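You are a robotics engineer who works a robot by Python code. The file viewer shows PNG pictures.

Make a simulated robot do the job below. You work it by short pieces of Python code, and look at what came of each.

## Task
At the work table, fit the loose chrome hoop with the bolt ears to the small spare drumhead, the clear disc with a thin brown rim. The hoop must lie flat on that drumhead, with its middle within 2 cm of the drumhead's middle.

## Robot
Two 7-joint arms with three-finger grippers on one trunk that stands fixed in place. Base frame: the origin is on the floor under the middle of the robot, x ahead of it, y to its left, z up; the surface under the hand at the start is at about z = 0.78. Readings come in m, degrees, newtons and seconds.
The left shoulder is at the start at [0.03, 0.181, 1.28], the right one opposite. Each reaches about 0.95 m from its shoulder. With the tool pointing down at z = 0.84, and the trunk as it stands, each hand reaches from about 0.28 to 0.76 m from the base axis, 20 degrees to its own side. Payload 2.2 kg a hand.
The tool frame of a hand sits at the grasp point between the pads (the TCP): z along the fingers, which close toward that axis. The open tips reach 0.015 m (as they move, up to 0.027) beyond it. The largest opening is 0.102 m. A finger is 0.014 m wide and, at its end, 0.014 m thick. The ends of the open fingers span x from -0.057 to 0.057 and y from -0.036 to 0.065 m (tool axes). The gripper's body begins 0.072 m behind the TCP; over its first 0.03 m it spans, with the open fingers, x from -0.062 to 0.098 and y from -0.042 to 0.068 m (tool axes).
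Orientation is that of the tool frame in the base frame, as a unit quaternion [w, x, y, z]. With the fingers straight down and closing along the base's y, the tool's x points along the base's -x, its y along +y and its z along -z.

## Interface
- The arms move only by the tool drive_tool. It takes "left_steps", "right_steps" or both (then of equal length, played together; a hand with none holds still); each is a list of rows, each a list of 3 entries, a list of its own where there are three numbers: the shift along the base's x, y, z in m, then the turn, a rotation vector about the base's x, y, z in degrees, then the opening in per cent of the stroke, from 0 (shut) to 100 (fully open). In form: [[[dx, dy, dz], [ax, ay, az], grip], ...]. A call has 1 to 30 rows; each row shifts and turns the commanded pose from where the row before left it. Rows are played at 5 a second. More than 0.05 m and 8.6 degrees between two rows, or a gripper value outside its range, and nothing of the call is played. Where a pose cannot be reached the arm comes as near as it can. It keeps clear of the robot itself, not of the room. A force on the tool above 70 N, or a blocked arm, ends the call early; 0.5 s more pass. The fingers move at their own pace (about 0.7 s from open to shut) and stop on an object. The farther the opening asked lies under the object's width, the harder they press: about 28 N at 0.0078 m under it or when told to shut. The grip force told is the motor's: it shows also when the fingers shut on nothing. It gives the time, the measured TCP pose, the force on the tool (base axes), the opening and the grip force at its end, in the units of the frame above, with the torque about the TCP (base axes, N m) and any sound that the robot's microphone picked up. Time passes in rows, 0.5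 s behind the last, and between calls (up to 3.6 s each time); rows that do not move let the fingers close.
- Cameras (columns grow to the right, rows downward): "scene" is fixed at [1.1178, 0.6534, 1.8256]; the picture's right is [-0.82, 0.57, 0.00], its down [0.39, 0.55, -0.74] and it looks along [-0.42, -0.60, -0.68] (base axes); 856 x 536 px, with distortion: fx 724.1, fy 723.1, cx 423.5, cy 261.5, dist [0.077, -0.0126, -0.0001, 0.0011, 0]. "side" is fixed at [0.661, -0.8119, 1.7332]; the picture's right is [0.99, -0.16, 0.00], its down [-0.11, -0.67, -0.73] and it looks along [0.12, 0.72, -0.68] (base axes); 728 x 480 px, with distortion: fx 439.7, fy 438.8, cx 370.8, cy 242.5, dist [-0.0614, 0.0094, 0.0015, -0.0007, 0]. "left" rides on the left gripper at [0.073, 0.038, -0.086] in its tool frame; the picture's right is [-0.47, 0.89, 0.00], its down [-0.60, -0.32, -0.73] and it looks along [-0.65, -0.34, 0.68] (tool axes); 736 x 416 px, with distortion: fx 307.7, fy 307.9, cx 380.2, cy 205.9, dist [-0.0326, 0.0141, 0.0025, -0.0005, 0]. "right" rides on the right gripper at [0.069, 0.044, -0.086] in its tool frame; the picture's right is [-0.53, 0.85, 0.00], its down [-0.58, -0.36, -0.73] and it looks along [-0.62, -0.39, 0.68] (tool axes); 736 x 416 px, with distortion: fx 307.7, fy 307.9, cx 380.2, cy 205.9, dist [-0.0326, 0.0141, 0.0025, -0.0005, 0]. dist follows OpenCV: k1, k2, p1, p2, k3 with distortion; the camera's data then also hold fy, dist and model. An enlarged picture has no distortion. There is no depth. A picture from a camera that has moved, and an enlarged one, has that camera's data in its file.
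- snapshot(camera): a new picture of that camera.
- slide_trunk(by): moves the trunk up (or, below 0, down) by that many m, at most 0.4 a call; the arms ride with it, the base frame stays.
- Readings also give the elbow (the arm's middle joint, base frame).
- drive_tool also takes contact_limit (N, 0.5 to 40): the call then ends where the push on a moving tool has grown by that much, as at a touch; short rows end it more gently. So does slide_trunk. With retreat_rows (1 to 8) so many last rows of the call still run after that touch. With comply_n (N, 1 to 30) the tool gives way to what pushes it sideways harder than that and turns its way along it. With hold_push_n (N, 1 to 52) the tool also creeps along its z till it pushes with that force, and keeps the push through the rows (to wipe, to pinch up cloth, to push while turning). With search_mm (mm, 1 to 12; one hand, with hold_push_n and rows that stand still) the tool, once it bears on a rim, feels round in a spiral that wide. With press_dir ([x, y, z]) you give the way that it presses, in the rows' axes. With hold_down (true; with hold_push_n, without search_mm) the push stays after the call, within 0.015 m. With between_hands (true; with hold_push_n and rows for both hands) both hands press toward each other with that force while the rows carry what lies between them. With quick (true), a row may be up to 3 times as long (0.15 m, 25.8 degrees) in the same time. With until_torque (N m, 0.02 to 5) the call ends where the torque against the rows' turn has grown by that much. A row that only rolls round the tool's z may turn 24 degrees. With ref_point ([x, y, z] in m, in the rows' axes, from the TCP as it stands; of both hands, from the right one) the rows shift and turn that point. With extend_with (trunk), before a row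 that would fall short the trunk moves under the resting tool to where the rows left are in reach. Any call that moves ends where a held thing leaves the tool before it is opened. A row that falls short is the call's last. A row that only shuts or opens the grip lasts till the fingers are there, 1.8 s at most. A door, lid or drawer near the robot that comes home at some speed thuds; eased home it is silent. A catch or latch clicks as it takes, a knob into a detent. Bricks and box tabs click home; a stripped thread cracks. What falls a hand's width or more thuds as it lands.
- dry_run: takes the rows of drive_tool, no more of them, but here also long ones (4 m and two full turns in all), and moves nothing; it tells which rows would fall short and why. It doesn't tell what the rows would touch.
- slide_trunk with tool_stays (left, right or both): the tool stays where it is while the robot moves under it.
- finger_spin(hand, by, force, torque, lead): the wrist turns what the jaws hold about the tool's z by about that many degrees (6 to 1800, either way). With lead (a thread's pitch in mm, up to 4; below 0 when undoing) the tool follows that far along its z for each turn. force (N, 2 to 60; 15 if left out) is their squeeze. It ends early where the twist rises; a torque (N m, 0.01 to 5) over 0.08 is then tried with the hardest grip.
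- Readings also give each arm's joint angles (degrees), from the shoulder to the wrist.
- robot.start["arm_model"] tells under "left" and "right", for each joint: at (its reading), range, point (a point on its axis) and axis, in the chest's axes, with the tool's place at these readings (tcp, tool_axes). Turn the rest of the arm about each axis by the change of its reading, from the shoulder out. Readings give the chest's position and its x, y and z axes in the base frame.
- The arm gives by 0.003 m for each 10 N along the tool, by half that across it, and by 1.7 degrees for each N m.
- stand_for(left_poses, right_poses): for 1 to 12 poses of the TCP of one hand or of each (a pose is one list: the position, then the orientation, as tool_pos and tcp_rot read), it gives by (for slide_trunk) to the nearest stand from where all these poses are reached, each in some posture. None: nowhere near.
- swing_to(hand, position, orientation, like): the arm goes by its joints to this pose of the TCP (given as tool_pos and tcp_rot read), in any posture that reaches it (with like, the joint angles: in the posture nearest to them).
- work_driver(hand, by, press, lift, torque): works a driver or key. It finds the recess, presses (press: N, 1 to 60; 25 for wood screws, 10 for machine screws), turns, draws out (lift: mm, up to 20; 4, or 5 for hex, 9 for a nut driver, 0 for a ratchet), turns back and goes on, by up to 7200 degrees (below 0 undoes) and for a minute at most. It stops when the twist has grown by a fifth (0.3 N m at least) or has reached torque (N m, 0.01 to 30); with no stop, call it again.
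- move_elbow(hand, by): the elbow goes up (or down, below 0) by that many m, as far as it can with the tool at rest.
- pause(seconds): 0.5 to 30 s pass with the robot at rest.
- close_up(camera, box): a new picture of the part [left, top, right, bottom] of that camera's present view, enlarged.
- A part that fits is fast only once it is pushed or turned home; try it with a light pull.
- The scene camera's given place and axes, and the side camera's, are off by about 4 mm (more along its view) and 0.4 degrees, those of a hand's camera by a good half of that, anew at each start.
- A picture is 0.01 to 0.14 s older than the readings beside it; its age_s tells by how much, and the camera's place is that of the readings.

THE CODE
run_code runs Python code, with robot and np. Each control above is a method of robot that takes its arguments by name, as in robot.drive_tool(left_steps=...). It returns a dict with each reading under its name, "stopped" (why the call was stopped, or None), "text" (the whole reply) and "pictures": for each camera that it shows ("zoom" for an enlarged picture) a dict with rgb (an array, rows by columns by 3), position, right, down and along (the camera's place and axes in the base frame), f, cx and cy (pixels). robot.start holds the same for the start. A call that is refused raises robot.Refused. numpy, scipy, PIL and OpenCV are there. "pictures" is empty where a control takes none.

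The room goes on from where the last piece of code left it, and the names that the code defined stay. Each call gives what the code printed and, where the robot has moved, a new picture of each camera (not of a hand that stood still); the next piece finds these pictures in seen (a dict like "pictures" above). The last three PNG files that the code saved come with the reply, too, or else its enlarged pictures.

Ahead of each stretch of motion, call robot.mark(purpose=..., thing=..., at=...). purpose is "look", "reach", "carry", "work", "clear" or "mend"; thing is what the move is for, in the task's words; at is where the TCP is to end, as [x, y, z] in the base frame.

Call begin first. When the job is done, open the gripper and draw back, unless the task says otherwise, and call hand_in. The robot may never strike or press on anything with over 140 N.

Request:
begin()

```text
The code runs in /workdir/runs/start0.
time_s: 0.0
left_tool_pos: [0.591, 0.2303, 1.311]
left_tcp_rot: [0.0, -0.001, 1.0, 0.0]
left_contact_force: [-0.5, -0.1, 0.4]
left_torque: [-0.05, 0.01, -0.02]
left_opening: 0.1003
left_grip_force: 0.1
left_joint angles: [-4.6, 28.8, -0.2, 75.3, -20.4, 78.3, 9.1]
left_elbow: [0.2407, 0.2705, 1.5775]
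right_tool_pos: [0.4786, -0.2216, 1.2223]
right_tcp_rot: [0.0, 0.0, 1.0, 0.0]
right_contact_force: [-0.7, 0.0, 0.0]
right_torque: [-0.02, -0.02, -0.01]
right_opening: 0.0998
right_grip_force: 0.0
right_joint angles: [-2.8, 9.6, 12.9, 102.2, -23.7, 58.4, 15.9]
right_elbow: [0.1685, -0.2927, 1.604]
trunk travel left (down, up): [-0.364, 0.176]
chest position: [0.0048, 0.0001, 1.2791]
chest axes: [[1.0, -0.0002, -0.0031], [0.0002, 1.0, 0.0], [0.0031, 0.0, 1.0]]
at 0 s; pictures: scene, right, left, side
```

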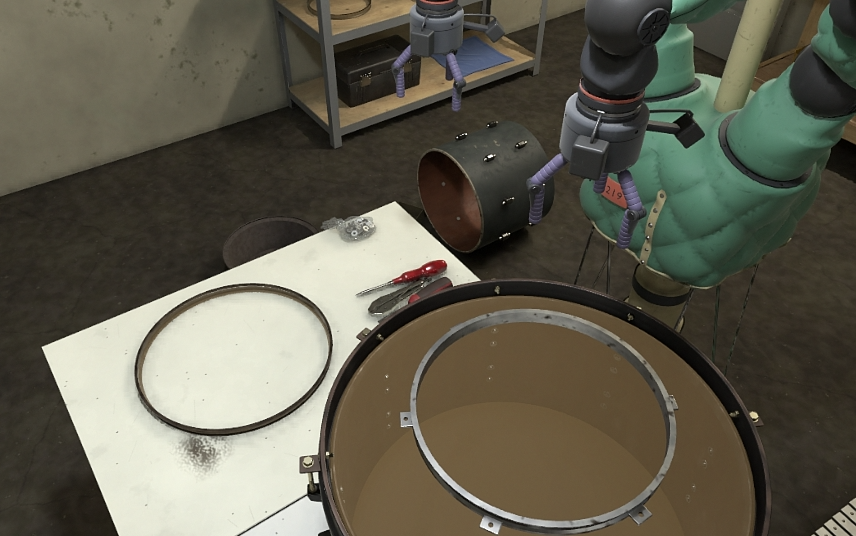

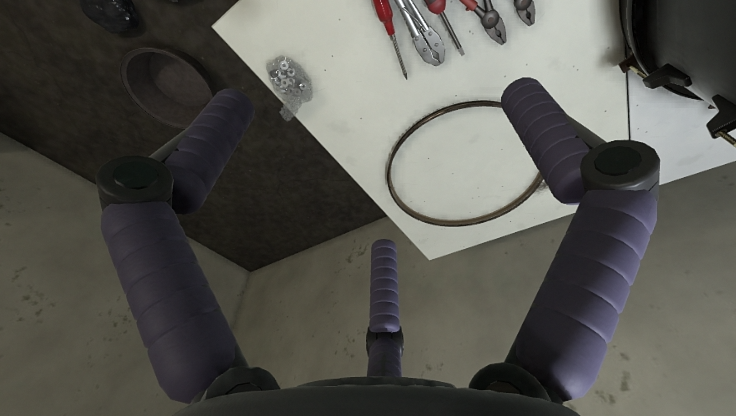

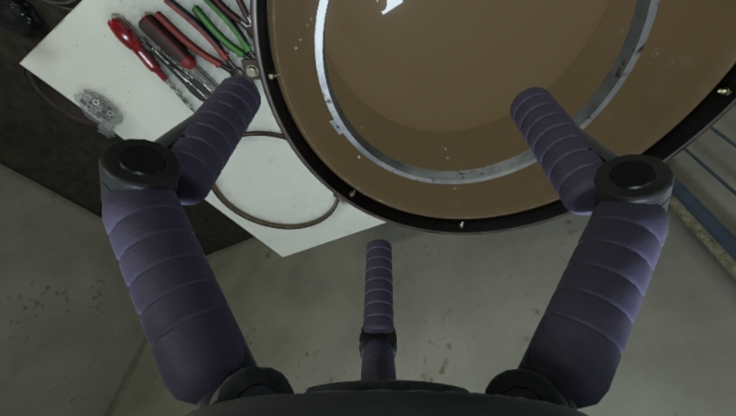

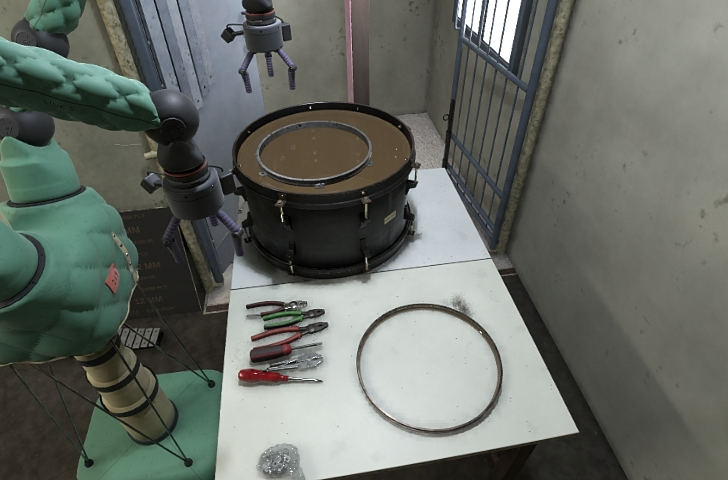

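```python
from PIL import Image
import cv2
S=robot.start
print(S.keys())
for k,p in S['pictures'].items():
    print(k,{a:(b if a!='rgb' else b.shape) for a,b in p.items()})
print(S['arm_model'])
z1=robot.close_up(camera='scene',box=[380,280,720,536])
z2=robot.close_up(camera='side',box=[240,100,390,200])
z3=robot.close_up(camera='side',box=[340,290,520,440])
print(z1['text'])
for i,z in enumerate([z1,z2,z3]):
    p=z['pictures']['zoom']
    print({a:(b if a!='rgb' else b.shape) for a,b in p.items()})
    Image.fromarray(p['rgb']).save(f'z{i+1}.png')
```

```text
dict_keys(['stopped', 'text', 'time_s', 'left_tool_pos', 'left_tcp_rot', 'left_contact_force', 'left_torque', 'left_opening', 'left_grip_force', 'left_joint angles', 'left_elbow', 'right_tool_pos', 'right_tcp_rot', 'right_contact_force', 'right_torque', 'right_opening', 'right_grip_force', 'right_joint angles', 'right_elbow', 'trunk travel left (down, up)', 'chest position', 'chest axes', 'pictures', 'arm_model'])
scene {'position': array([1.1178, 0.6534, 1.8256]), 'right': array([-0.8191,  0.5737,  0.    ]), 'down': array([ 0.3887,  0.5548, -0.7356]), 'along': array([-0.422 , -0.6025, -0.6774]), 'f': 724.1, 'cx': 423.5, 'cy': 261.5, 'fy': 723.1, 'dist': array([ 0.077 , -0.0126, -0.0001,  0.0011,  0.    ]), 'model': 'radial', 'age_s': 0.092, 'rgb': (536, 856, 3)}
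right {'position': array([ 0.4079, -0.1772,  1.308 ]), 'right': array([ 5.347e-01,  8.451e-01, -5.000e-04]), 'down': array([ 0.5772, -0.3649,  0.7305]), 'along': array([ 0.6171, -0.3909, -0.6829]), 'f': 307.7, 'cx': 380.2, 'cy': 205.9, 'fy': 307.9, 'dist': array([-0.0326,  0.0141,  0.0025, -0.0005,  0.    ]), 'model': 'radial', 'age_s': 0.037, 'rgb': (416, 736, 3)}
left {'position': array([0.5184, 0.2688, 1.3965]), 'right': array([ 4.653e-01,  8.852e-01, -1.000e-04]), 'down': array([ 0.6035, -0.3172,  0.7315]), 'along': array([ 0.6474, -0.3404, -0.6818]), 'f': 307.7, 'cx': 380.2, 'cy': 205.9, 'fy': 307.9, 'dist': array([-0.0326,  0.0141,  0.0025, -0.0005,  0.    ]), 'model': 'radial', 'age_s': 0.022, 'rgb': (416, 736, 3)}
side {'position': array([ 0.661 , -0.8119,  1.7332]), 'right': array([ 0.9864, -0.1643,  0.    ]), 'down': array([-0.1124, -0.6748, -0.7294]), 'along': array([ 0.1198,  0.7195, -0.6841]), 'f': 439.7, 'cx': 370.8, 'cy': 242.5, 'fy': 438.8, 'dist': array([-0.0614,  0.0094,  0.0015, -0.0007,  0.    ]), 'model': 'radial', 'age_s': 0.056, 'rgb': (480, 728, 3)}
{'left': {'at': [-4.56, 28.79, -0.2, 75.32, -20.44, 78.31, 9.09], 'range': [[-129.0, 129.0], [-84.0, 118.0], [-26.0, 95.0], [2.0, 147.0], [-164.0, 164.0], [-115.0, 115.0], [-172.0, 172.0]], 'point': [[0.0265, 0.1238, -0.1559], [0.026, 0.1813, 0.0014], [0.1154, 0.2308, 0.1583], [0.2375, 0.2718, 0.2993], [0.3536, 0.2666, 0.3126], [0.5811, 0.2302, 0.2664], [0.5816, 0.2302, 0.1964]], 'axis': [[-0.0029, 0.3429, 0.9394], [0.0805, 0.9364, -0.3416], [0.0805, 0.9364, -0.3416], [0.0805, 0.9364, -0.3416], [-0.9682, 0.1549, 0.1964], [0.1581, 0.9874, 0.0009], [-0.0065, 0.0002, 1.0]], 'slides': [False, False, False, False, False, False, False], 'tcp': [0.5826, 0.2302, 0.0379], 'tool_axes': [[-1.0, 0.0001, -0.0065],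 [0.0001, 1.0, -0.0002], [0.0065, -0.0002, -1.0]]}, 'right': {'at': [-2.79, 9.64, 12.94, 102.19, -23.7, 58.42, 15.88], 'range': [[-129.0, 129.0], [-84.0, 118.0], [-26.0, 95.0], [2.0, 147.0], [-164.0, 164.0], [-115.0, 115.0], [-172.0, 172.0]], 'point': [[0.0265, -0.1238, -0.1559], [0.026, -0.1812, 0.0014], [0.0567, -0.2431, 0.1754], [0.1631, -0.2924, 0.3262], [0.2756, -0.2764, 0.2985], [0.4688, -0.2216, 0.1765], [0.4692, -0.2216, 0.1065]], 'axis': [[0.0029, 0.3429, -0.9394], [-0.0498, 0.9383, 0.3423], [-0.0498, 0.9383, 0.3423], [-0.0498, 0.9383, 0.3423], [0.8221, 0.2331, -0.5194], [-0.2736, 0.9618, -0.0013], [0.0052, 0.0001, -1.0]], 'slides': [False, False, False, False, False, False, False], 'tcp': [0.47, -0.2215, -0.052], 'tool_axes': [[-1.0, 0.0001, -0.0052], [0.0001, 1.0, 0.0001], [0.0052, 0.0001, -1.0]]}}
2.12 times; it has an f, cx and cy of its own
{'position': array([1.1178, 0.6534, 1.8256]), 'right': array([-0.8191,  0.5737,  0.    ]), 'down': array([ 0.3887,  0.5548, -0.7356]), 'along': array([-0.422 , -0.6025, -0.6774]), 'f': 1531.5, 'cx': 164.6, 'cy': -38.7, 'age_s': 0.092, 'rgb': (537, 856, 3)}
{'position': array([ 0.661 , -0.8119,  1.7332]), 'right': array([ 0.9864, -0.1643,  0.    ]), 'down': array([-0.1124, -0.6748, -0.7294]), 'along': array([ 0.1198,  0.7195, -0.6841]), 'f': 2063.2, 'cx': 629.0, 'cy': 679.1, 'age_s': 0.056, 'rgb': (479, 728, 3)}
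{'position': array([ 0.661 , -0.8119,  1.7332]), 'right': array([ 0.9864, -0.1643,  0.    ]), 'down': array([-0.1124, -0.6748, -0.7294]), 'along': array([ 0.1198,  0.7195, -0.6841]), 'f': 1369.7, 'cx': 175.4, 'cy': -148.4, 'age_s': 0.056, 'rgb': (479, 728, 3)}
at 0 s; pictures: z1.png, z2.png, z3.png
```

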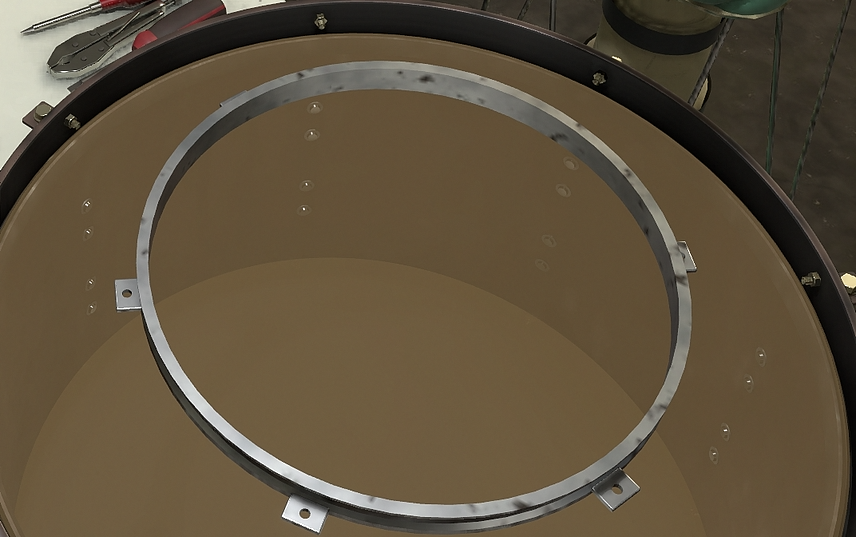

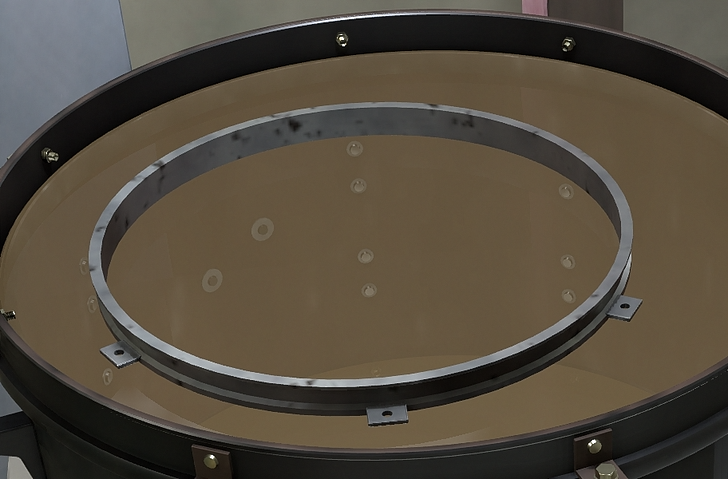

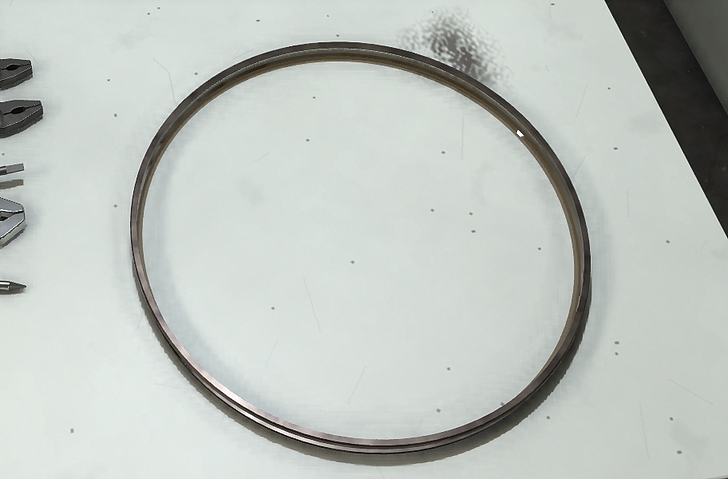

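```python
def zoom(cam,box,name):
    z=robot.close_up(camera=cam,box=box); p=z['pictures']['zoom']
    Image.fromarray(p['rgb']).save(name); return p
za=zoom('scene',[120,270,350,445],'za.png')
zb=zoom('side',[290,160,360,200],'zb.png')
zc=zoom('scene',[440,470,560,536],'zc.png')
```

```text
at 0 s; pictures: za.png, zb.png, zc.png
```

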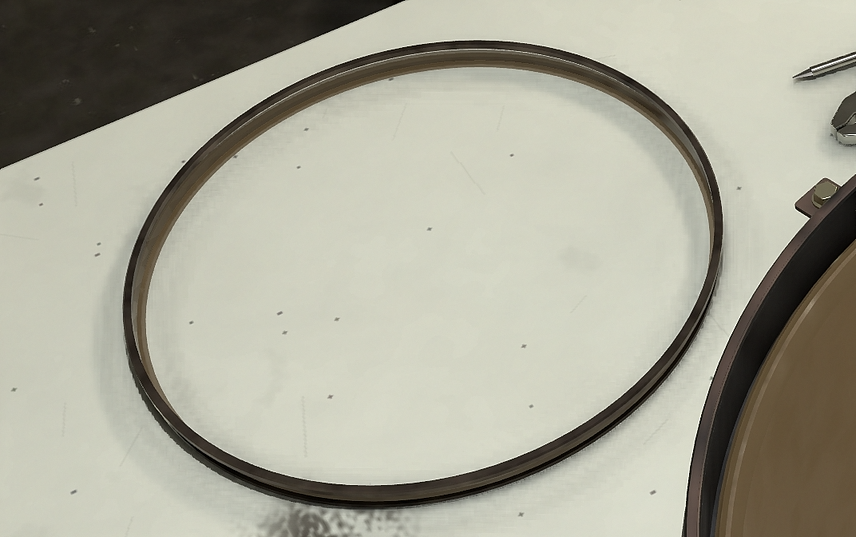

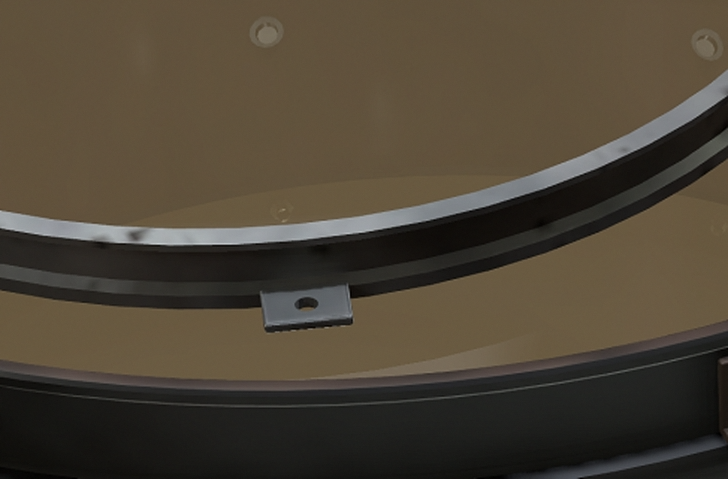

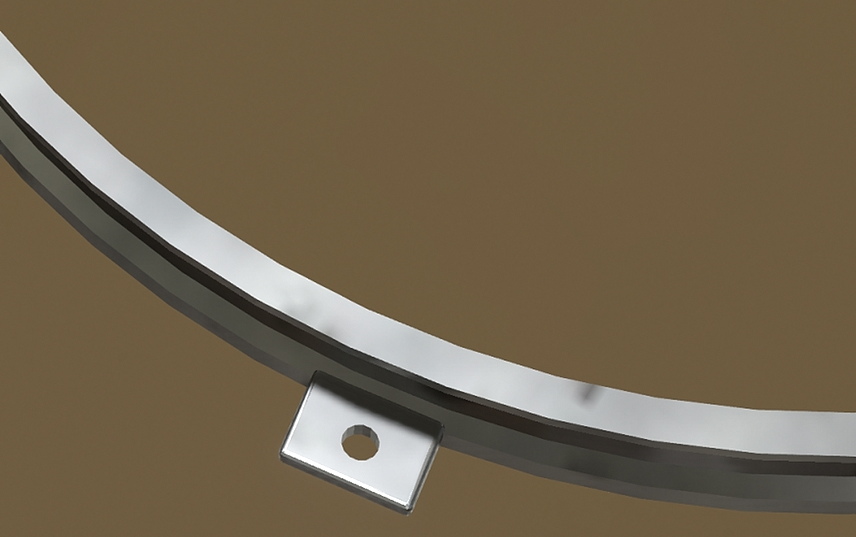

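```python
zd=zoom('scene',[160,390,270,450],'zd.png')
ze=zoom('scene',[190,270,300,330],'ze.png')
zf=zoom('right',[375,90,565,240],'zf.png')
```

```text
at 0 s; pictures: zd.png, ze.png, zf.png
```

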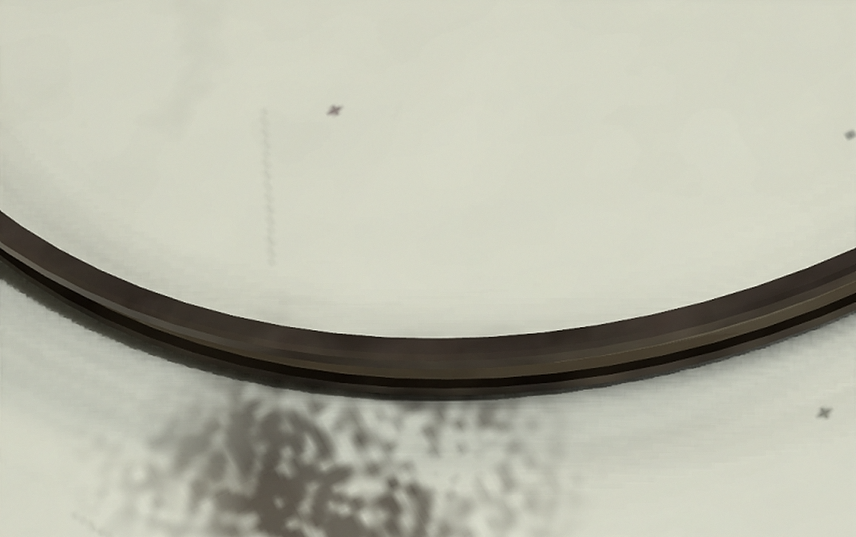

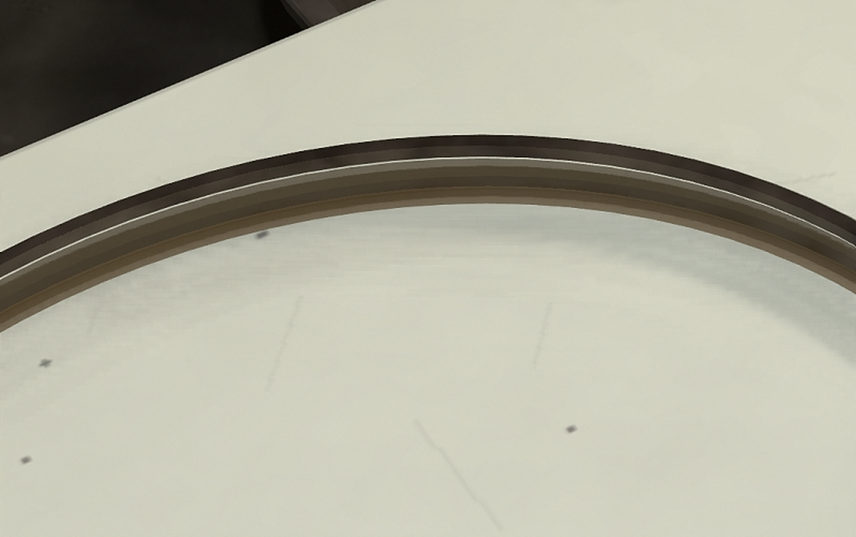

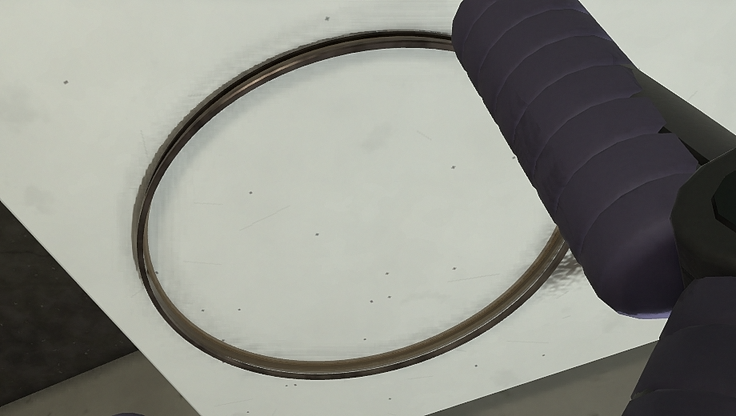

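```python
from scipy.optimize import least_squares
from scipy.spatial.transform import Rotation as Rot
from scipy import ndimage as ndi
def K(p): return np.array([[p['f'],0,p['cx']],[0,p.get('fy',p['f']),p['cy']],[0,0,1.]])
def D(p): return np.array(p.get('dist',np.zeros(5)),float)
def Rm(p): return np.array([p['right'],p['down'],p['along']],float)
def ray(p,uv):
    uv=np.array(uv,float).reshape(-1,1,2)
    n=cv2.undistortPoints(uv,K(p),D(p)).reshape(-1,2)
    d=np.c_[n,np.ones(len(n))]@Rm(p)
    return d/np.linalg.norm(d,axis=1,keepdims=True)
def onz(p,uv,z):
    d=ray(p,uv); o=np.array(p['position']); t=(z-o[2])/d[:,2]
    return o+d*t[:,None]
def proj(p,X):
    X=np.array(X,float).reshape(-1,3); c=(X-p['position'])@Rm(p).T
    return cv2.projectPoints(c,np.zeros(3),np.zeros(3),K(p),D(p))[0].reshape(-1,2)
def tri(obs):
    A=np.zeros((3,3));b=np.zeros(3);L=[]
    for p,uv in obs:
        d=ray(p,uv)[0];M=np.eye(3)-np.outer(d,d);A+=M;b+=M@p['position'];L.append((M,p['position']))
    X=np.linalg.solve(A,b)
    return X.round(4),[round(float(np.linalg.norm(M@(X-o))),4) for M,o in L]
P1,P2,P3=[z['pictures']['zoom'] for z in (z1,z2,z3)]
# ear holes
for uv in [(127,293),(305,513),(617,490),(686,257)]:
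    print('scene',uv,onz(P1,uv,1.10).round(3),onz(P1,uv,1.14).round(3))
for uv in [(119,352),(387,413),(625,306)]:
    print('side',uv,onz(P2,uv,1.10).round(3),onz(P2,uv,1.14).round(3))
# table specks
print(tri([(za,(429.5,229)),(P3,(352.5,262)),(zf,(317,234.5))]))
print(tri([(za,(337,319.5)),(P3,(432.5,210)),(zf,(387,273.5))]))
print(tri([(za,(279.5,313)),(P3,(473,231)),(zf,(371.5,301.5))]))
print(tri([(za,(524,346)),(P3,(314,97.5)),(zf,(453,167))]))
```

```text
scene (127, 293) [[0.842 0.223 1.1  ]] [[0.857 0.247 1.14 ]]
scene (305, 513) [[0.843 0.384 1.1  ]] [[0.858 0.399 1.14 ]]
scene (617, 490) [[0.705 0.465 1.1  ]] [[0.728 0.476 1.14 ]]
scene (686, 257) [[0.564 0.388 1.1  ]] [[0.594 0.402 1.14 ]]
side (119, 352) [[0.543 0.154 1.1  ]] [[0.55  0.093 1.14 ]]
side (387, 413) [[0.681 0.074 1.1  ]] [[0.68  0.018 1.14 ]]
side (625, 306) [[0.819 0.153 1.1  ]] [[0.809 0.092 1.14 ]]
(array([ 0.8871, -0.2868,  0.7781]), [0.0032, 0.0002, 0.0033])
(array([ 0.9617, -0.2527,  0.7782]), [0.0033, 0.0002, 0.0034])
(array([ 0.9876, -0.2764,  0.7785]), [0.0035, 0.0002, 0.0035])
(array([ 0.8808, -0.1598,  0.7951]), [0.0039, 0.0161, 0.0174])
at 0 s; pictures: none, as the robot has not moved
```

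```python
print(tri([(P1,(127,293)),(P2,(625,306))]))
def circ(c,r,z,n=360):
    a=np.linspace(0,2*np.pi,n,endpoint=False)
    return np.c_[c[0]+r*np.cos(a),c[1]+r*np.sin(a),np.full(n,z)]
def fitc(X):
    f=lambda q:np.hypot(X[:,0]-q[0],X[:,1]-q[1])-q[2]
    r=least_squares(f,[X[:,0].mean(),X[:,1].mean(),0.15],loss='soft_l1',f_scale=0.0005)
    return r.x.round(4),round(float(np.median(abs(r.fun))),5)
def edges(p,cen,feat,thr,rmin=100,rmax=420):
    out=[];inn=[];A=[]
    for a in np.radians(np.arange(0,360,2)):
        t=np.arange(rmin,rmax,0.25)
        u=cen[0]+t*np.cos(a);v=cen[1]+t*np.sin(a)
        ok=(u>0)&(v>0)&(u<feat.shape[1]-1)&(v<feat.shape[0]-1)
        u,v=u[ok],v[ok]
        s=ndi.map_coordinates(feat,[v,u],order=1)>thr
        s=ndi.binary_opening(ndi.binary_closing(s,np.ones(20)),np.ones(20))
        i=np.flatnonzero(s)
        if len(i)==0: continue
        j=i[0]
        k=j
        while k<len(s) and s[k]:k+=1
        inn.append((u[j],v[j]));out.append((u[k-1],v[k-1]));A.append(np.degrees(a))
    return np.array(A),np.array(inn),np.array(out)
def nb(p):
    im=p['rgb'].astype(float); im=ndi.gaussian_filter(im,(0.6,0.6,0))
    return -(im[...,0]-im[...,2])
for p in (P1,P2): print(p['rgb'][250,400],p['rgb'][120,400],p['rgb'][75,400])
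E1=edges(P1,(415,290),nb(P1),-30,150,330);E2=edges(P2,(360,255),nb(P2),-22,100,300)
def dk(p): return -ndi.gaussian_filter(p['rgb'].astype(float).mean(2),0.5)
E3=edges(P3,(360,250),dk(P3),-130,150,280);E4=edges(za,(425,275),dk(za),-130,150,330)
def show(p,E):
    im=p['rgb'].copy()
    for q in E[1]: cv2.circle(im,(int(round(q[0])),int(round(q[1]))),1,(255,0,0),-1)
    for q in E[2]: cv2.circle(im,(int(round(q[0])),int(round(q[1]))),1,(0,255,0),-1)
    return im
Image.fromarray(show(P1,E1)).save('e1.png');Image.fromarray(show(P2,E2)).save('e2.png');Image.fromarray(show(za,E4)).save('e4.png')
```

```text
(array([0.8287, 0.2034, 1.0668]), [0.001, 0.001])
[100  82  57] [99 81 55] [116 115 107]
[101  85  63] [68 69 68] [96 81 61]
at 0 s; pictures: e1.png, e2.png, e4.png
```

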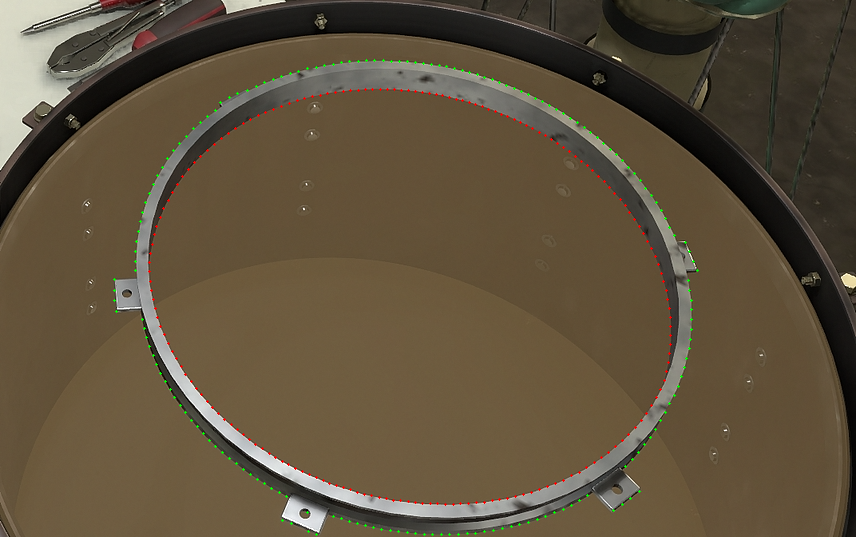

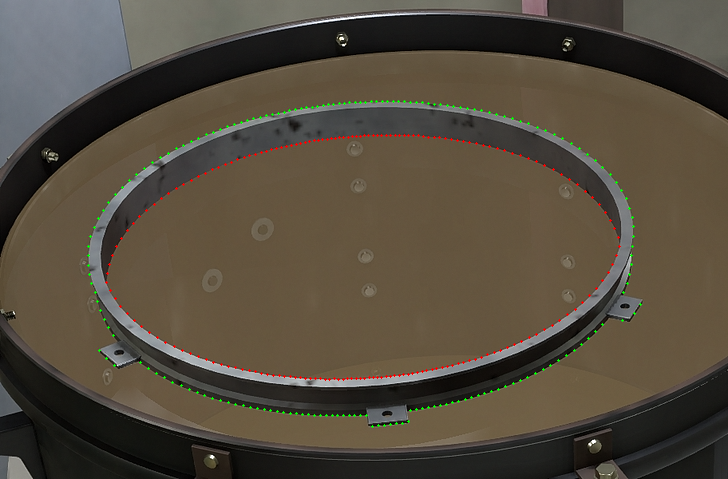

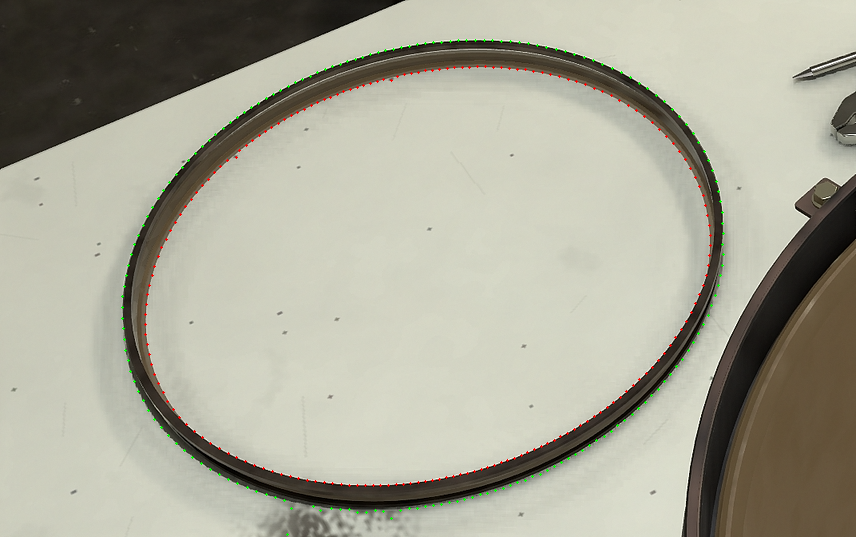

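```python
def split(p,E,c,z,m=0.35):
    res={}
    for nm,pts in (('in',E[1]),('out',E[2])):
        X=onz(p,pts,z); d=X[:,:2]-c; d/=np.linalg.norm(d,axis=1,keepdims=True)
        v=np.array(p['position'])[:2]-X[:,:2]; v/=np.linalg.norm(v,axis=1,keepdims=True)
        s=(d*v).sum(1)
        res[nm+'_near']=pts[s>m];res[nm+'_far']=pts[s<-m]
    return res
def fitring(views,c,zt,zb):
    sp=[(p,split(p,E,np.array(c),zt)) for p,E in views]
    def f(q):
        cx,cy,zt,zb,ri,ro,rb=q;r=[]
        for p,s in sp:
            for k,z,rr in (('in_near',zt,ri),('out_far',zt,ro),('in_far',zb,ri),('out_near',zb,rb)):
                if len(s[k])==0: continue
                X=onz(p,s[k],z);r+=list(np.hypot(X[:,0]-cx,X[:,1]-cy)-rr)
        return np.array(r)
    r=least_squares(f,[*c,zt,zb,0.15,0.16,0.16],loss='cauchy',f_scale=0.001)
    return r.x.round(4),np.median(abs(r.fun))
print('hoop cx cy zt zb ri ro rb',fitring([(P1,E1),(P2,E2)],(0.683,0.285),1.08,1.06))
print('head',fitring([(P3,E3),(za,E4)],(0.9,-0.25),0.795,0.78))
for p,E in [(P3,E3),(za,E4)]:
    s=split(p,E,np.array((0.9,-0.25)),0.79,0.1)
    for z in (0.78,0.795):
        print(z,{k:fitc(onz(p,v,z))[0].tolist() for k,v in s.items()})
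for uv in [(127,293),(305,513),(617,490),(686,257)]: print(onz(P1,uv,1.067).round(4))
for uv in [(119,352),(387,413),(625,306)]: print(onz(P2,uv,1.067).round(4))
zg=zoom('left',[290,0,690,226],'zg.png')
zh=zoom('side',[220,90,430,290],'zh.png')
zi=zoom('side',[380,400,460,445],'zi.png')
```

```text
hoop cx cy zt zb ri ro rb (array([0.6843, 0.2882, 1.082 , 1.0614, 0.1546, 0.1615, 0.1608]), np.float64(0.0006701875024812953))
head (array([ 0.8968, -0.2636,  0.7939,  0.7781,  0.17  ,  0.1791,  0.1788]), np.float64(0.000799085644570513))
0.78 {'in_near': [0.8951, -0.2577, 0.1713], 'in_far': [0.8959, -0.2621, 0.1681], 'out_near': [0.8972, -0.2657, 0.1786], 'out_far': [0.9, -0.253, 0.1799]}
0.795 {'in_near': [0.8914, -0.2664, 0.1686], 'in_far': [0.8922, -0.2707, 0.1654], 'out_near': [0.8935, -0.2743, 0.1758], 'out_far': [0.8962, -0.2618, 0.177]}
0.78 {'in_near': [0.8943, -0.2778, 0.1741], 'in_far': [0.8984, -0.2639, 0.1678], 'out_near': [0.899, -0.2658, 0.1779], 'out_far': [0.8951, -0.2781, 0.1795]}
0.795 {'in_near': [0.8975, -0.2645, 0.1716], 'in_far': [0.9016, -0.2507, 0.1653], 'out_near': [0.9022, -0.2526, 0.1754], 'out_far': [0.8983, -0.2647, 0.1769]}
[[0.8298 0.2033 1.067 ]]
[[0.8304 0.3716 1.067 ]]
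[[0.6863 0.4567 1.067 ]]
[[0.5384 0.3756 1.067 ]]
[[0.5365 0.2043 1.067 ]]
[[0.682  0.1205 1.067 ]]
[[0.8277 0.2037 1.067 ]]
at 0 s; pictures: zg.png, zh.png, zi.png
```

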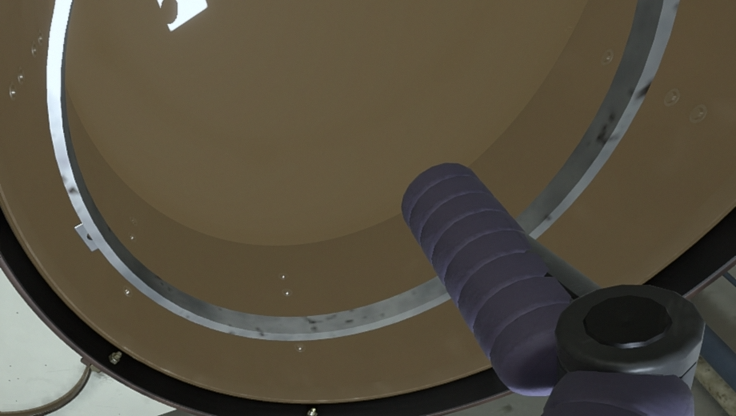

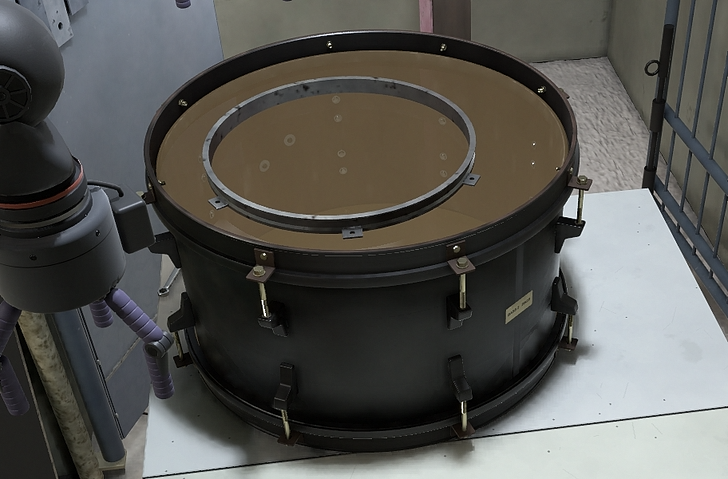

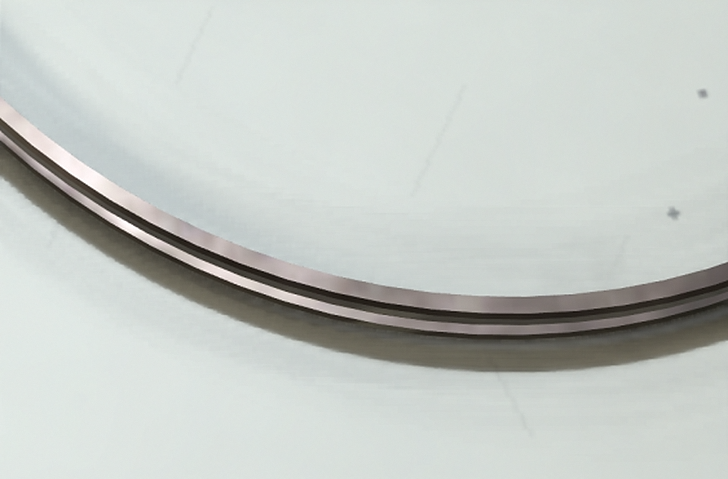

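```python
HC=np.array([0.6843,0.2882]);TC=np.array([0.8968,-0.2636]);RG=0.158
def Rtool(yang,tilt=0,tdir=0):
    a=np.radians(yang);y=np.array([np.cos(a),np.sin(a),0]);z=np.array([0,0,-1.]);x=np.cross(y,z)
    R=Rot.from_matrix(np.c_[x,y,z]);d=np.radians(tdir)
    ax=np.cross(z,[np.cos(d),np.sin(d),0])
    return Rot.from_rotvec(ax*np.radians(tilt))*R
def q(R): x,y,z,w=R.as_quat(); return [float(w),float(x),float(y),float(z)]
def fromq(v): return Rot.from_quat([v[1],v[2],v[3],v[0]])
def pt(c,ang,z,r=RG): a=np.radians(ang); return [float(c[0]+r*np.cos(a)),float(c[1]+r*np.sin(a)),z]
for nm,poses in {'pick240':[pt(HC,240,1.09)+q(Rtool(60))],'pick180':[pt(HC,180,1.09)+q(Rtool(0))],
   'place':[pt(TC,180,0.81)+q(Rtool(0))],'place b':[pt(TC,180,0.81)+q(Rtool(180))],'place t10':[pt(TC,180,0.81)+q(Rtool(0,10,0))]}.items():
    print(nm,robot.stand_for(right_poses=poses)['text'])
for t in (0,15,25,35,45):
    print('L120',t,robot.stand_for(left_poses=[pt(TC,120,0.81)+q(Rtool(120,t,30))])['text'])
    print('R250',t,robot.stand_for(right_poses=[pt(TC,250,0.81)+q(Rtool(70,t,-20))])['text'])
    print('L153',t,robot.stand_for(left_poses=[pt(TC,153,0.81)+q(Rtool(153,t,-27))])['text'])
# big drum's rim
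sc=S['pictures']['scene']
a=[(146,150),(200,72),(300,37),(400,31),(500,53),(570,105),(578,150),(520,219),(420,251),(300,252),(200,222)]
b=[(322,440),(345,372),(400,312),(500,279),(600,293),(700,350),(755,425),(771,500)]
for z in (1.08,1.09,1.10): print(z,fitc(onz(zh,a,z)),fitc(onz(sc,b,z)))
zj=zoom('scene',[500,140,680,260],'zj.png')
zk=zoom('side',[215,0,325,100],'zk.png')
```

```text
pick240 by: 0.0
pick180 by: 0.0
place by: None
place b by: None
place t10 by: -0.2
L120 0 by: None
R250 0 by: None
L153 0 by: None
L120 15 by: None
R250 15 by: None
L153 15 by: None
L120 25 by: None
R250 25 by: None
L153 25 by: None
L120 35 by: None
R250 35 by: None
L153 35 by: -0.3
L120 45 by: None
R250 45 by: -0.3
L153 45 by: -0.3
1.08 (array([0.7148, 0.3199, 0.2615]), 0.00238) (array([0.7101, 0.3142, 0.2587]), 0.00059)
1.09 (array([0.714 , 0.3026, 0.2575]), 0.00234) (array([0.7156, 0.3188, 0.2553]), 0.00059)
1.1 (array([0.7131, 0.2853, 0.2534]), 0.0023) (array([0.721 , 0.3233, 0.2518]), 0.00058)
at 0 s; pictures: scene, side, zj.png, zk.png
```

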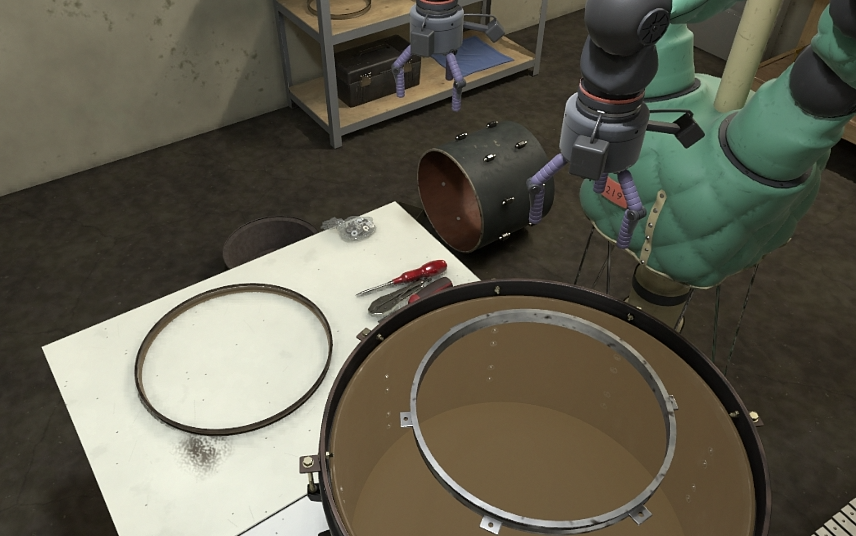

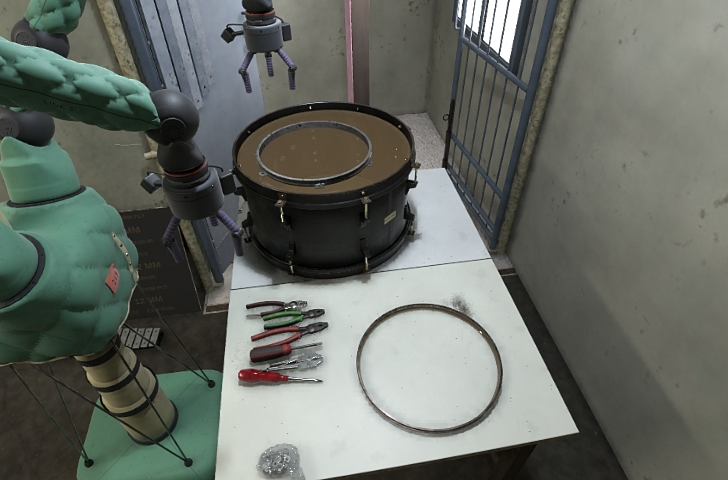

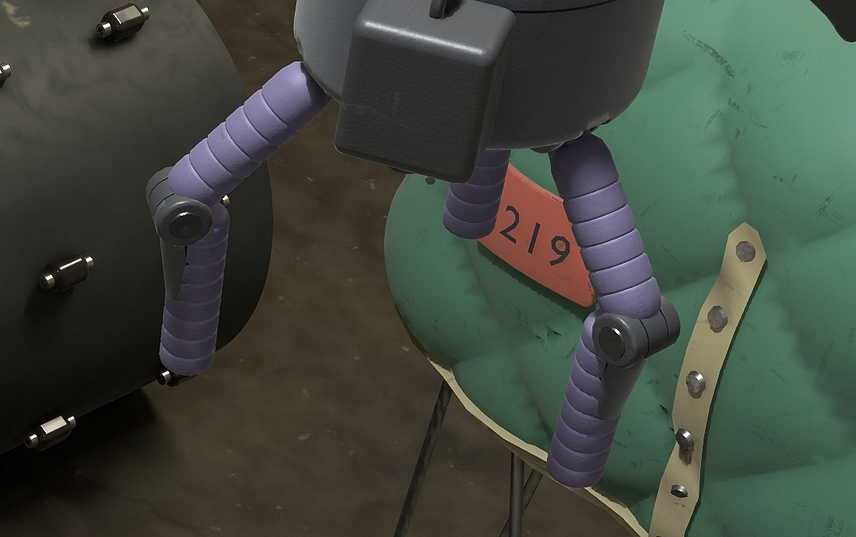

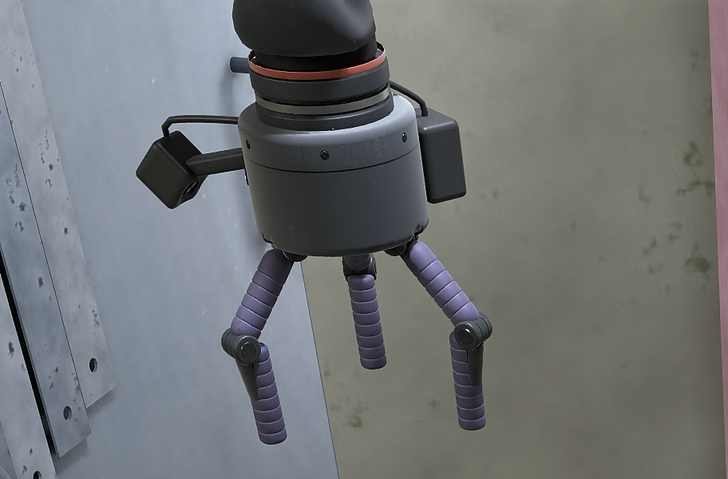

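```python
AM=S['arm_model']
def fk(hand,qd,chest=None,axes=None):
    m=AM[hand];pts=np.array(m['point'],float);ax=np.array(m['axis'],float);tcp=np.array(m['tcp'],float);T=np.array(m['tool_axes'],float).T
    for i in range(7):
        R=Rot.from_rotvec(ax[i]/np.linalg.norm(ax[i])*np.radians(qd[i]-m['at'][i])).as_matrix()
        o=pts[i].copy()
        pts[i+1:]=(pts[i+1:]-o)@R.T+o;ax[i+1:]=ax[i+1:]@R.T;tcp=R@(tcp-o)+o;T=R@T
    C=np.array(S['chest axes'] if axes is None else axes).T;c=np.array(S['chest position'] if chest is None else chest)
    return C@tcp+c,C@T,pts@C.T+c
print(fk('right',S['right_joint angles'])[0],S['right_tool_pos'])
def ik(hand,pos,R,dz=0,q0=None):
    m=AM[hand];lo,hi=np.array(m['range']).T;q0=np.array(m['at'] if q0 is None else q0,float)
    c=np.array(S['chest position'])+[0,0,dz]
    def f(x):
        p,T,_=fk(hand,x,c)
        return np.r_[(p-pos)*100,(Rot.from_matrix(T)*R.inv()).as_rotvec()*100,(x-q0)*1e-4]
    r=least_squares(f,np.clip(q0,lo+1e-3,hi-1e-3),bounds=(lo,hi));return r.x.round(1),np.linalg.norm(r.fun[:3])/100
for dz in (-0.1,-0.15,-0.2,-0.25,-0.3):
    for t in (0,5,10):
        print(dz,t,*ik('right',pt(TC,175,0.81),Rtool(-5,t,-5),dz))
for ang in (170,175,180):
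  for z in (0.81,0.83):
    print(ang,z,[(t,robot.stand_for(right_poses=[pt(TC,ang,z)+q(Rtool(ang-180,t,ang-180))])['by']) for t in (0,1,2,3,4,6,8)])
```

```text
[ 0.47479565 -0.22157954  1.22617961] [0.4786, -0.2216, 1.2223]
-0.1 0 [  9.1  97.6 -10.8  19.  -20.8  72.1  92. ] 1.342545835084649e-06
-0.1 5 [  9.2  81.2  -0.1  37.4 -23.7  55.3  97.5] 5.659183452988957e-08
-0.1 10 [  9.4  74.    5.5  44.7 -26.7  45.1 101.1] 3.062617712118979e-08
-0.15 0 [  7.7  83.7  -4.8  31.  -21.4  68.7  94.9] 1.0577289696354836e-07
-0.15 5 [  7.8  74.2   1.4  41.9 -23.5  56.8  98.3] 4.4062461184870214e-08
-0.15 10 [  8.   67.7   6.3  48.5 -26.3  47.2 101.5] 2.6499626246065472e-08
-0.2 0 [  6.3  77.3  -3.6  34.7 -21.2  70.6  95.6] 8.024883226640215e-08
-0.2 5 [  6.4  68.9   1.6  44.5 -23.   59.5  98.5] 4.007222029435197e-08
-0.2 10 [  6.5  62.7   6.1  51.  -25.4  50.1 101.4] 2.3902008220452925e-08
-0.25 0 [  5.   73.1  -3.8  35.9 -20.8  74.1  95.7] 7.484523634347864e-08
-0.25 5 [  5.   64.9   1.   45.6 -22.4  63.2  98.4] 3.763124863580293e-08
-0.25 10 [  5.1  58.8   5.1  52.4 -24.5  53.9 101. ] 2.3528121490899724e-08
-0.3 0 [  3.6  70.8  -5.   34.6 -20.4  78.9  95.2] 8.450206720744052e-08
-0.3 5 [  3.6  62.2  -0.3  45.2 -21.7  67.8  97.9] 3.9989351430365705e-08
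-0.3 10 [  3.6  55.9   3.6  52.5 -23.5  58.4 100.4] 2.483135571816629e-08
170 0.81 [(0, None), (1, None), (2, None), (3, None), (4, None), (6, None), (8, -0.2)]
170 0.83 [(0, None), (1, None), (2, None), (3, None), (4, None), (6, None), (8, -0.2)]
175 0.81 [(0, None), (1, None), (2, None), (3, None), (4, None), (6, None), (8, -0.2)]
175 0.83 [(0, None), (1, None), (2, None), (3, None), (4, None), (6, -0.2), (8, -0.2)]
180 0.81 [(0, None), (1, None), (2, None), (3, None), (4, None), (6, None), (8, -0.2)]
180 0.83 [(0, None), (1, None), (2, None), (3, None), (4, None), (6, None), (8, -0.2)]
at 0 s; pictures: scene, side
```

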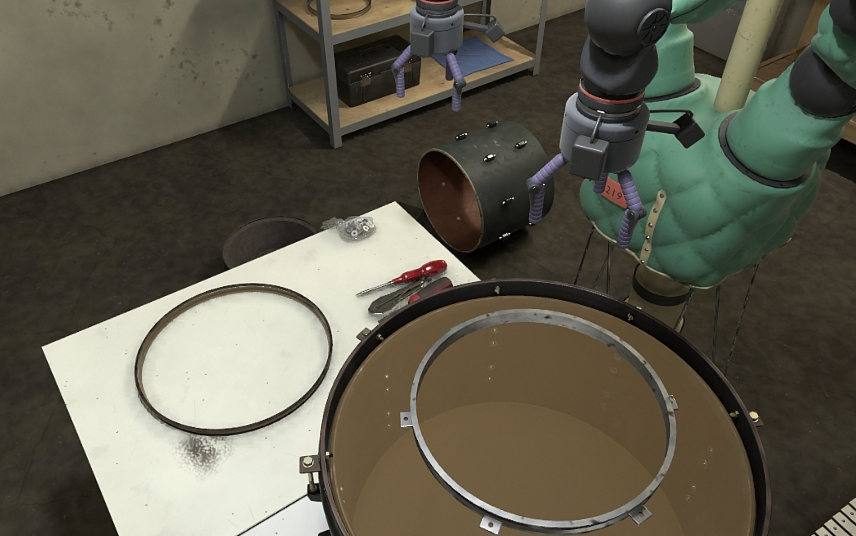

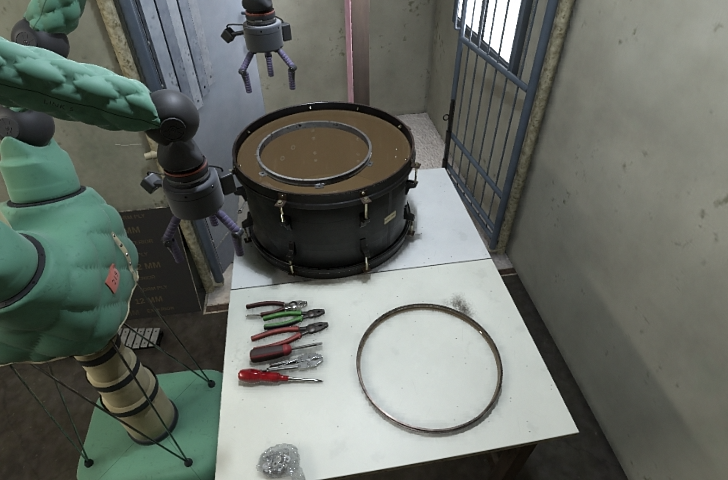

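```python
def ease(n):
    t=np.linspace(0,1,n+1);return t*t*(3-2*t)
def bez(P,s):
    P=[np.array(p,float) for p in P]
    while len(P)>1: P=[a*(1-s)+b*s for a,b in zip(P[:-1],P[1:])]
    return P[0]
def rows(P,R0,R1,g0,g1,n):
    s=ease(n);X=[bez(P,u) for u in s];rv=np.degrees((R1*R0.inv()).as_rotvec())
    return [[(X[i+1]-X[i]).tolist(),(rv*(s[i+1]-s[i])).tolist(),float(g0+(g1-g0)*s[i+1])] for i in range(n)]
def chk(r): print(len(r),max(np.linalg.norm(x[0]) for x in r),max(np.linalg.norm(x[1]) for x in r))
GA=239.5
pre=pt(HC,GA,1.125,0.162)
p0=np.array(S['right_tool_pos'])
rr=rows([p0,[0.56,0.02,1.23],[pre[0],pre[1],1.22],pre],fromq(S['right_tcp_rot']),Rtool(GA-180),100,40,15)
l0=np.array(S['left_tool_pos'])
lr=rows([l0,[0.52,0.44,1.37]],Rot.identity(),Rot.identity(),100,100,15)
chk(rr);chk(lr)
print(robot.dry_run(right_steps=rr,left_steps=lr)['text'])
qq,e=ik('right',pt(HC,GA,1.09,0.162),Rtool(GA-180));print(qq,e,fk('right',qq)[2].round(3))
qq,e=ik('left',[0.52,0.44,1.37],Rtool(90));print(qq,e,fk('left',qq)[2].round(3))
```

```text
15 0.0508702216566868 3.045481481481482
15 0.022878081485864493 0.0
every row is in reach
[-29.5  64.8   6.7  56.1 -19.4  64.   70.3] 2.7316966404036564e-08 [[ 0.031 -0.124  1.123]
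 [ 0.031 -0.181  1.28 ]
 [ 0.178 -0.13   1.384]
 [ 0.343 -0.05   1.438]
 [ 0.44   0.014  1.422]
 [ 0.602  0.149  1.318]
 [ 0.602  0.149  1.248]]
[ 15.3  22.6  -5.7  71.7 -19.4  86.1 -14.9] 5.721363683499764e-09 [[0.031 0.124 1.123]
 [0.031 0.181 1.28 ]
 [0.1   0.258 1.436]
 [0.188 0.339 1.586]
 [0.294 0.38  1.614]
 [0.52  0.44  1.598]
 [0.52  0.44  1.528]]
at 0 s; pictures: scene, side
```

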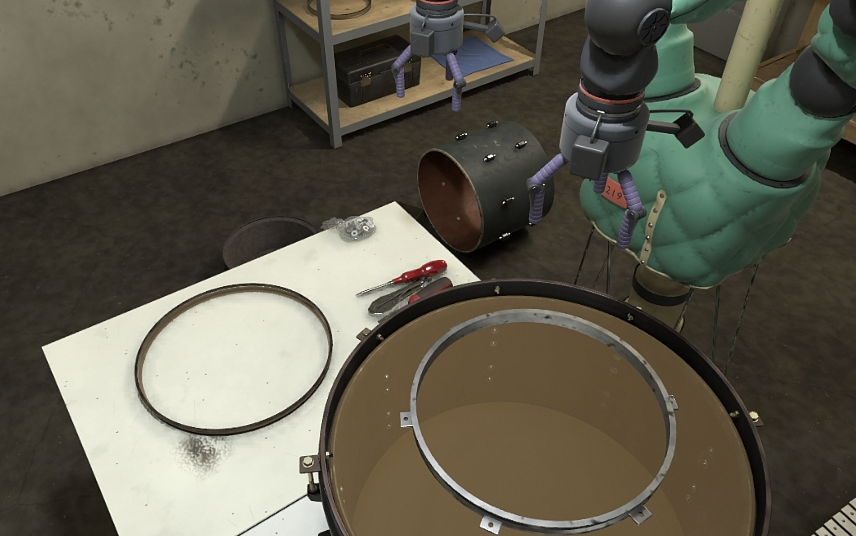

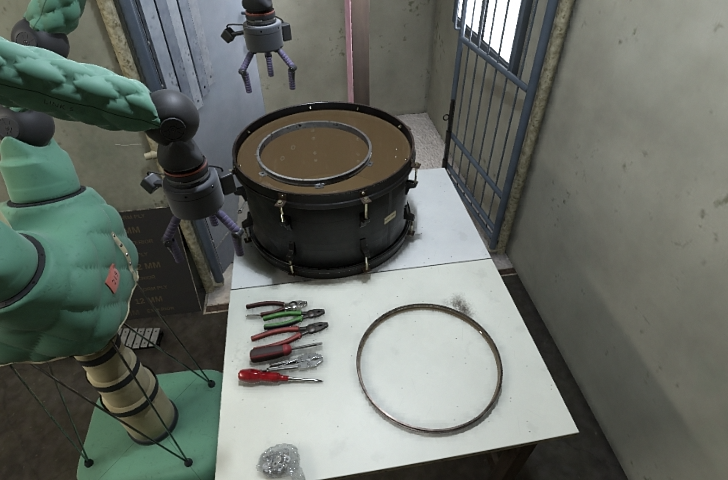

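```python
rr=rows([p0,[0.56,0.02,1.23],[pre[0],pre[1],1.22],pre],fromq(S['right_tcp_rot']),Rtool(GA-180),100,40,17)
lr=rows([l0,[0.52,0.44,1.37]],Rot.identity(),Rot.identity(),100,100,17)
robot.mark(purpose='reach',thing='loose chrome hoop',at=pt(HC,GA,1.09,0.162))
r=robot.drive_tool(right_steps=rr,left_steps=lr);print(r['text'])
```

```text
time_s: 4.7
left_tool_pos: [0.5188, 0.4388, 1.3729]
left_tcp_rot: [0.0, -0.001, 1.0, 0.0]
left_contact_force: [0.0, -0.4, 0.1]
left_torque: [-0.01, -0.01, 0.01]
left_opening: 0.1003
left_grip_force: 0.0
left_joint angles: [14.9, 21.1, -4.8, 71.8, -19.4, 86.5, -14.6]
left_elbow: [0.18, 0.3347, 1.5882]
right_tool_pos: [0.6002, 0.1477, 1.1256]
right_tcp_rot: [-0.002, 0.261, 0.965, -0.001]
right_contact_force: [-0.3, 0.0, 0.6]
right_torque: [0.01, 0.01, 0.0]
right_opening: 0.0395
right_grip_force: 0.1
right_joint angles: [-30.6, 59.7, 10.1, 54.6, -18.6, 67.3, 69.8]
right_elbow: [0.3349, -0.0551, 1.4572]
left joints allow a turn about the tool's z of: [150.0, -180.0]
right joints allow a turn about the tool's z of: [100.0, -240.0]
trunk travel left (down, up): [-0.364, 0.176]
chest position: [0.0048, 0.0022, 1.2784]
chest axes: [[1.0, 0.0, -0.0033], [0.0, 1.0, -0.0018], [0.0033, 0.0018, 1.0]]
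at 5 s; pictures: scene, right, left, side
```

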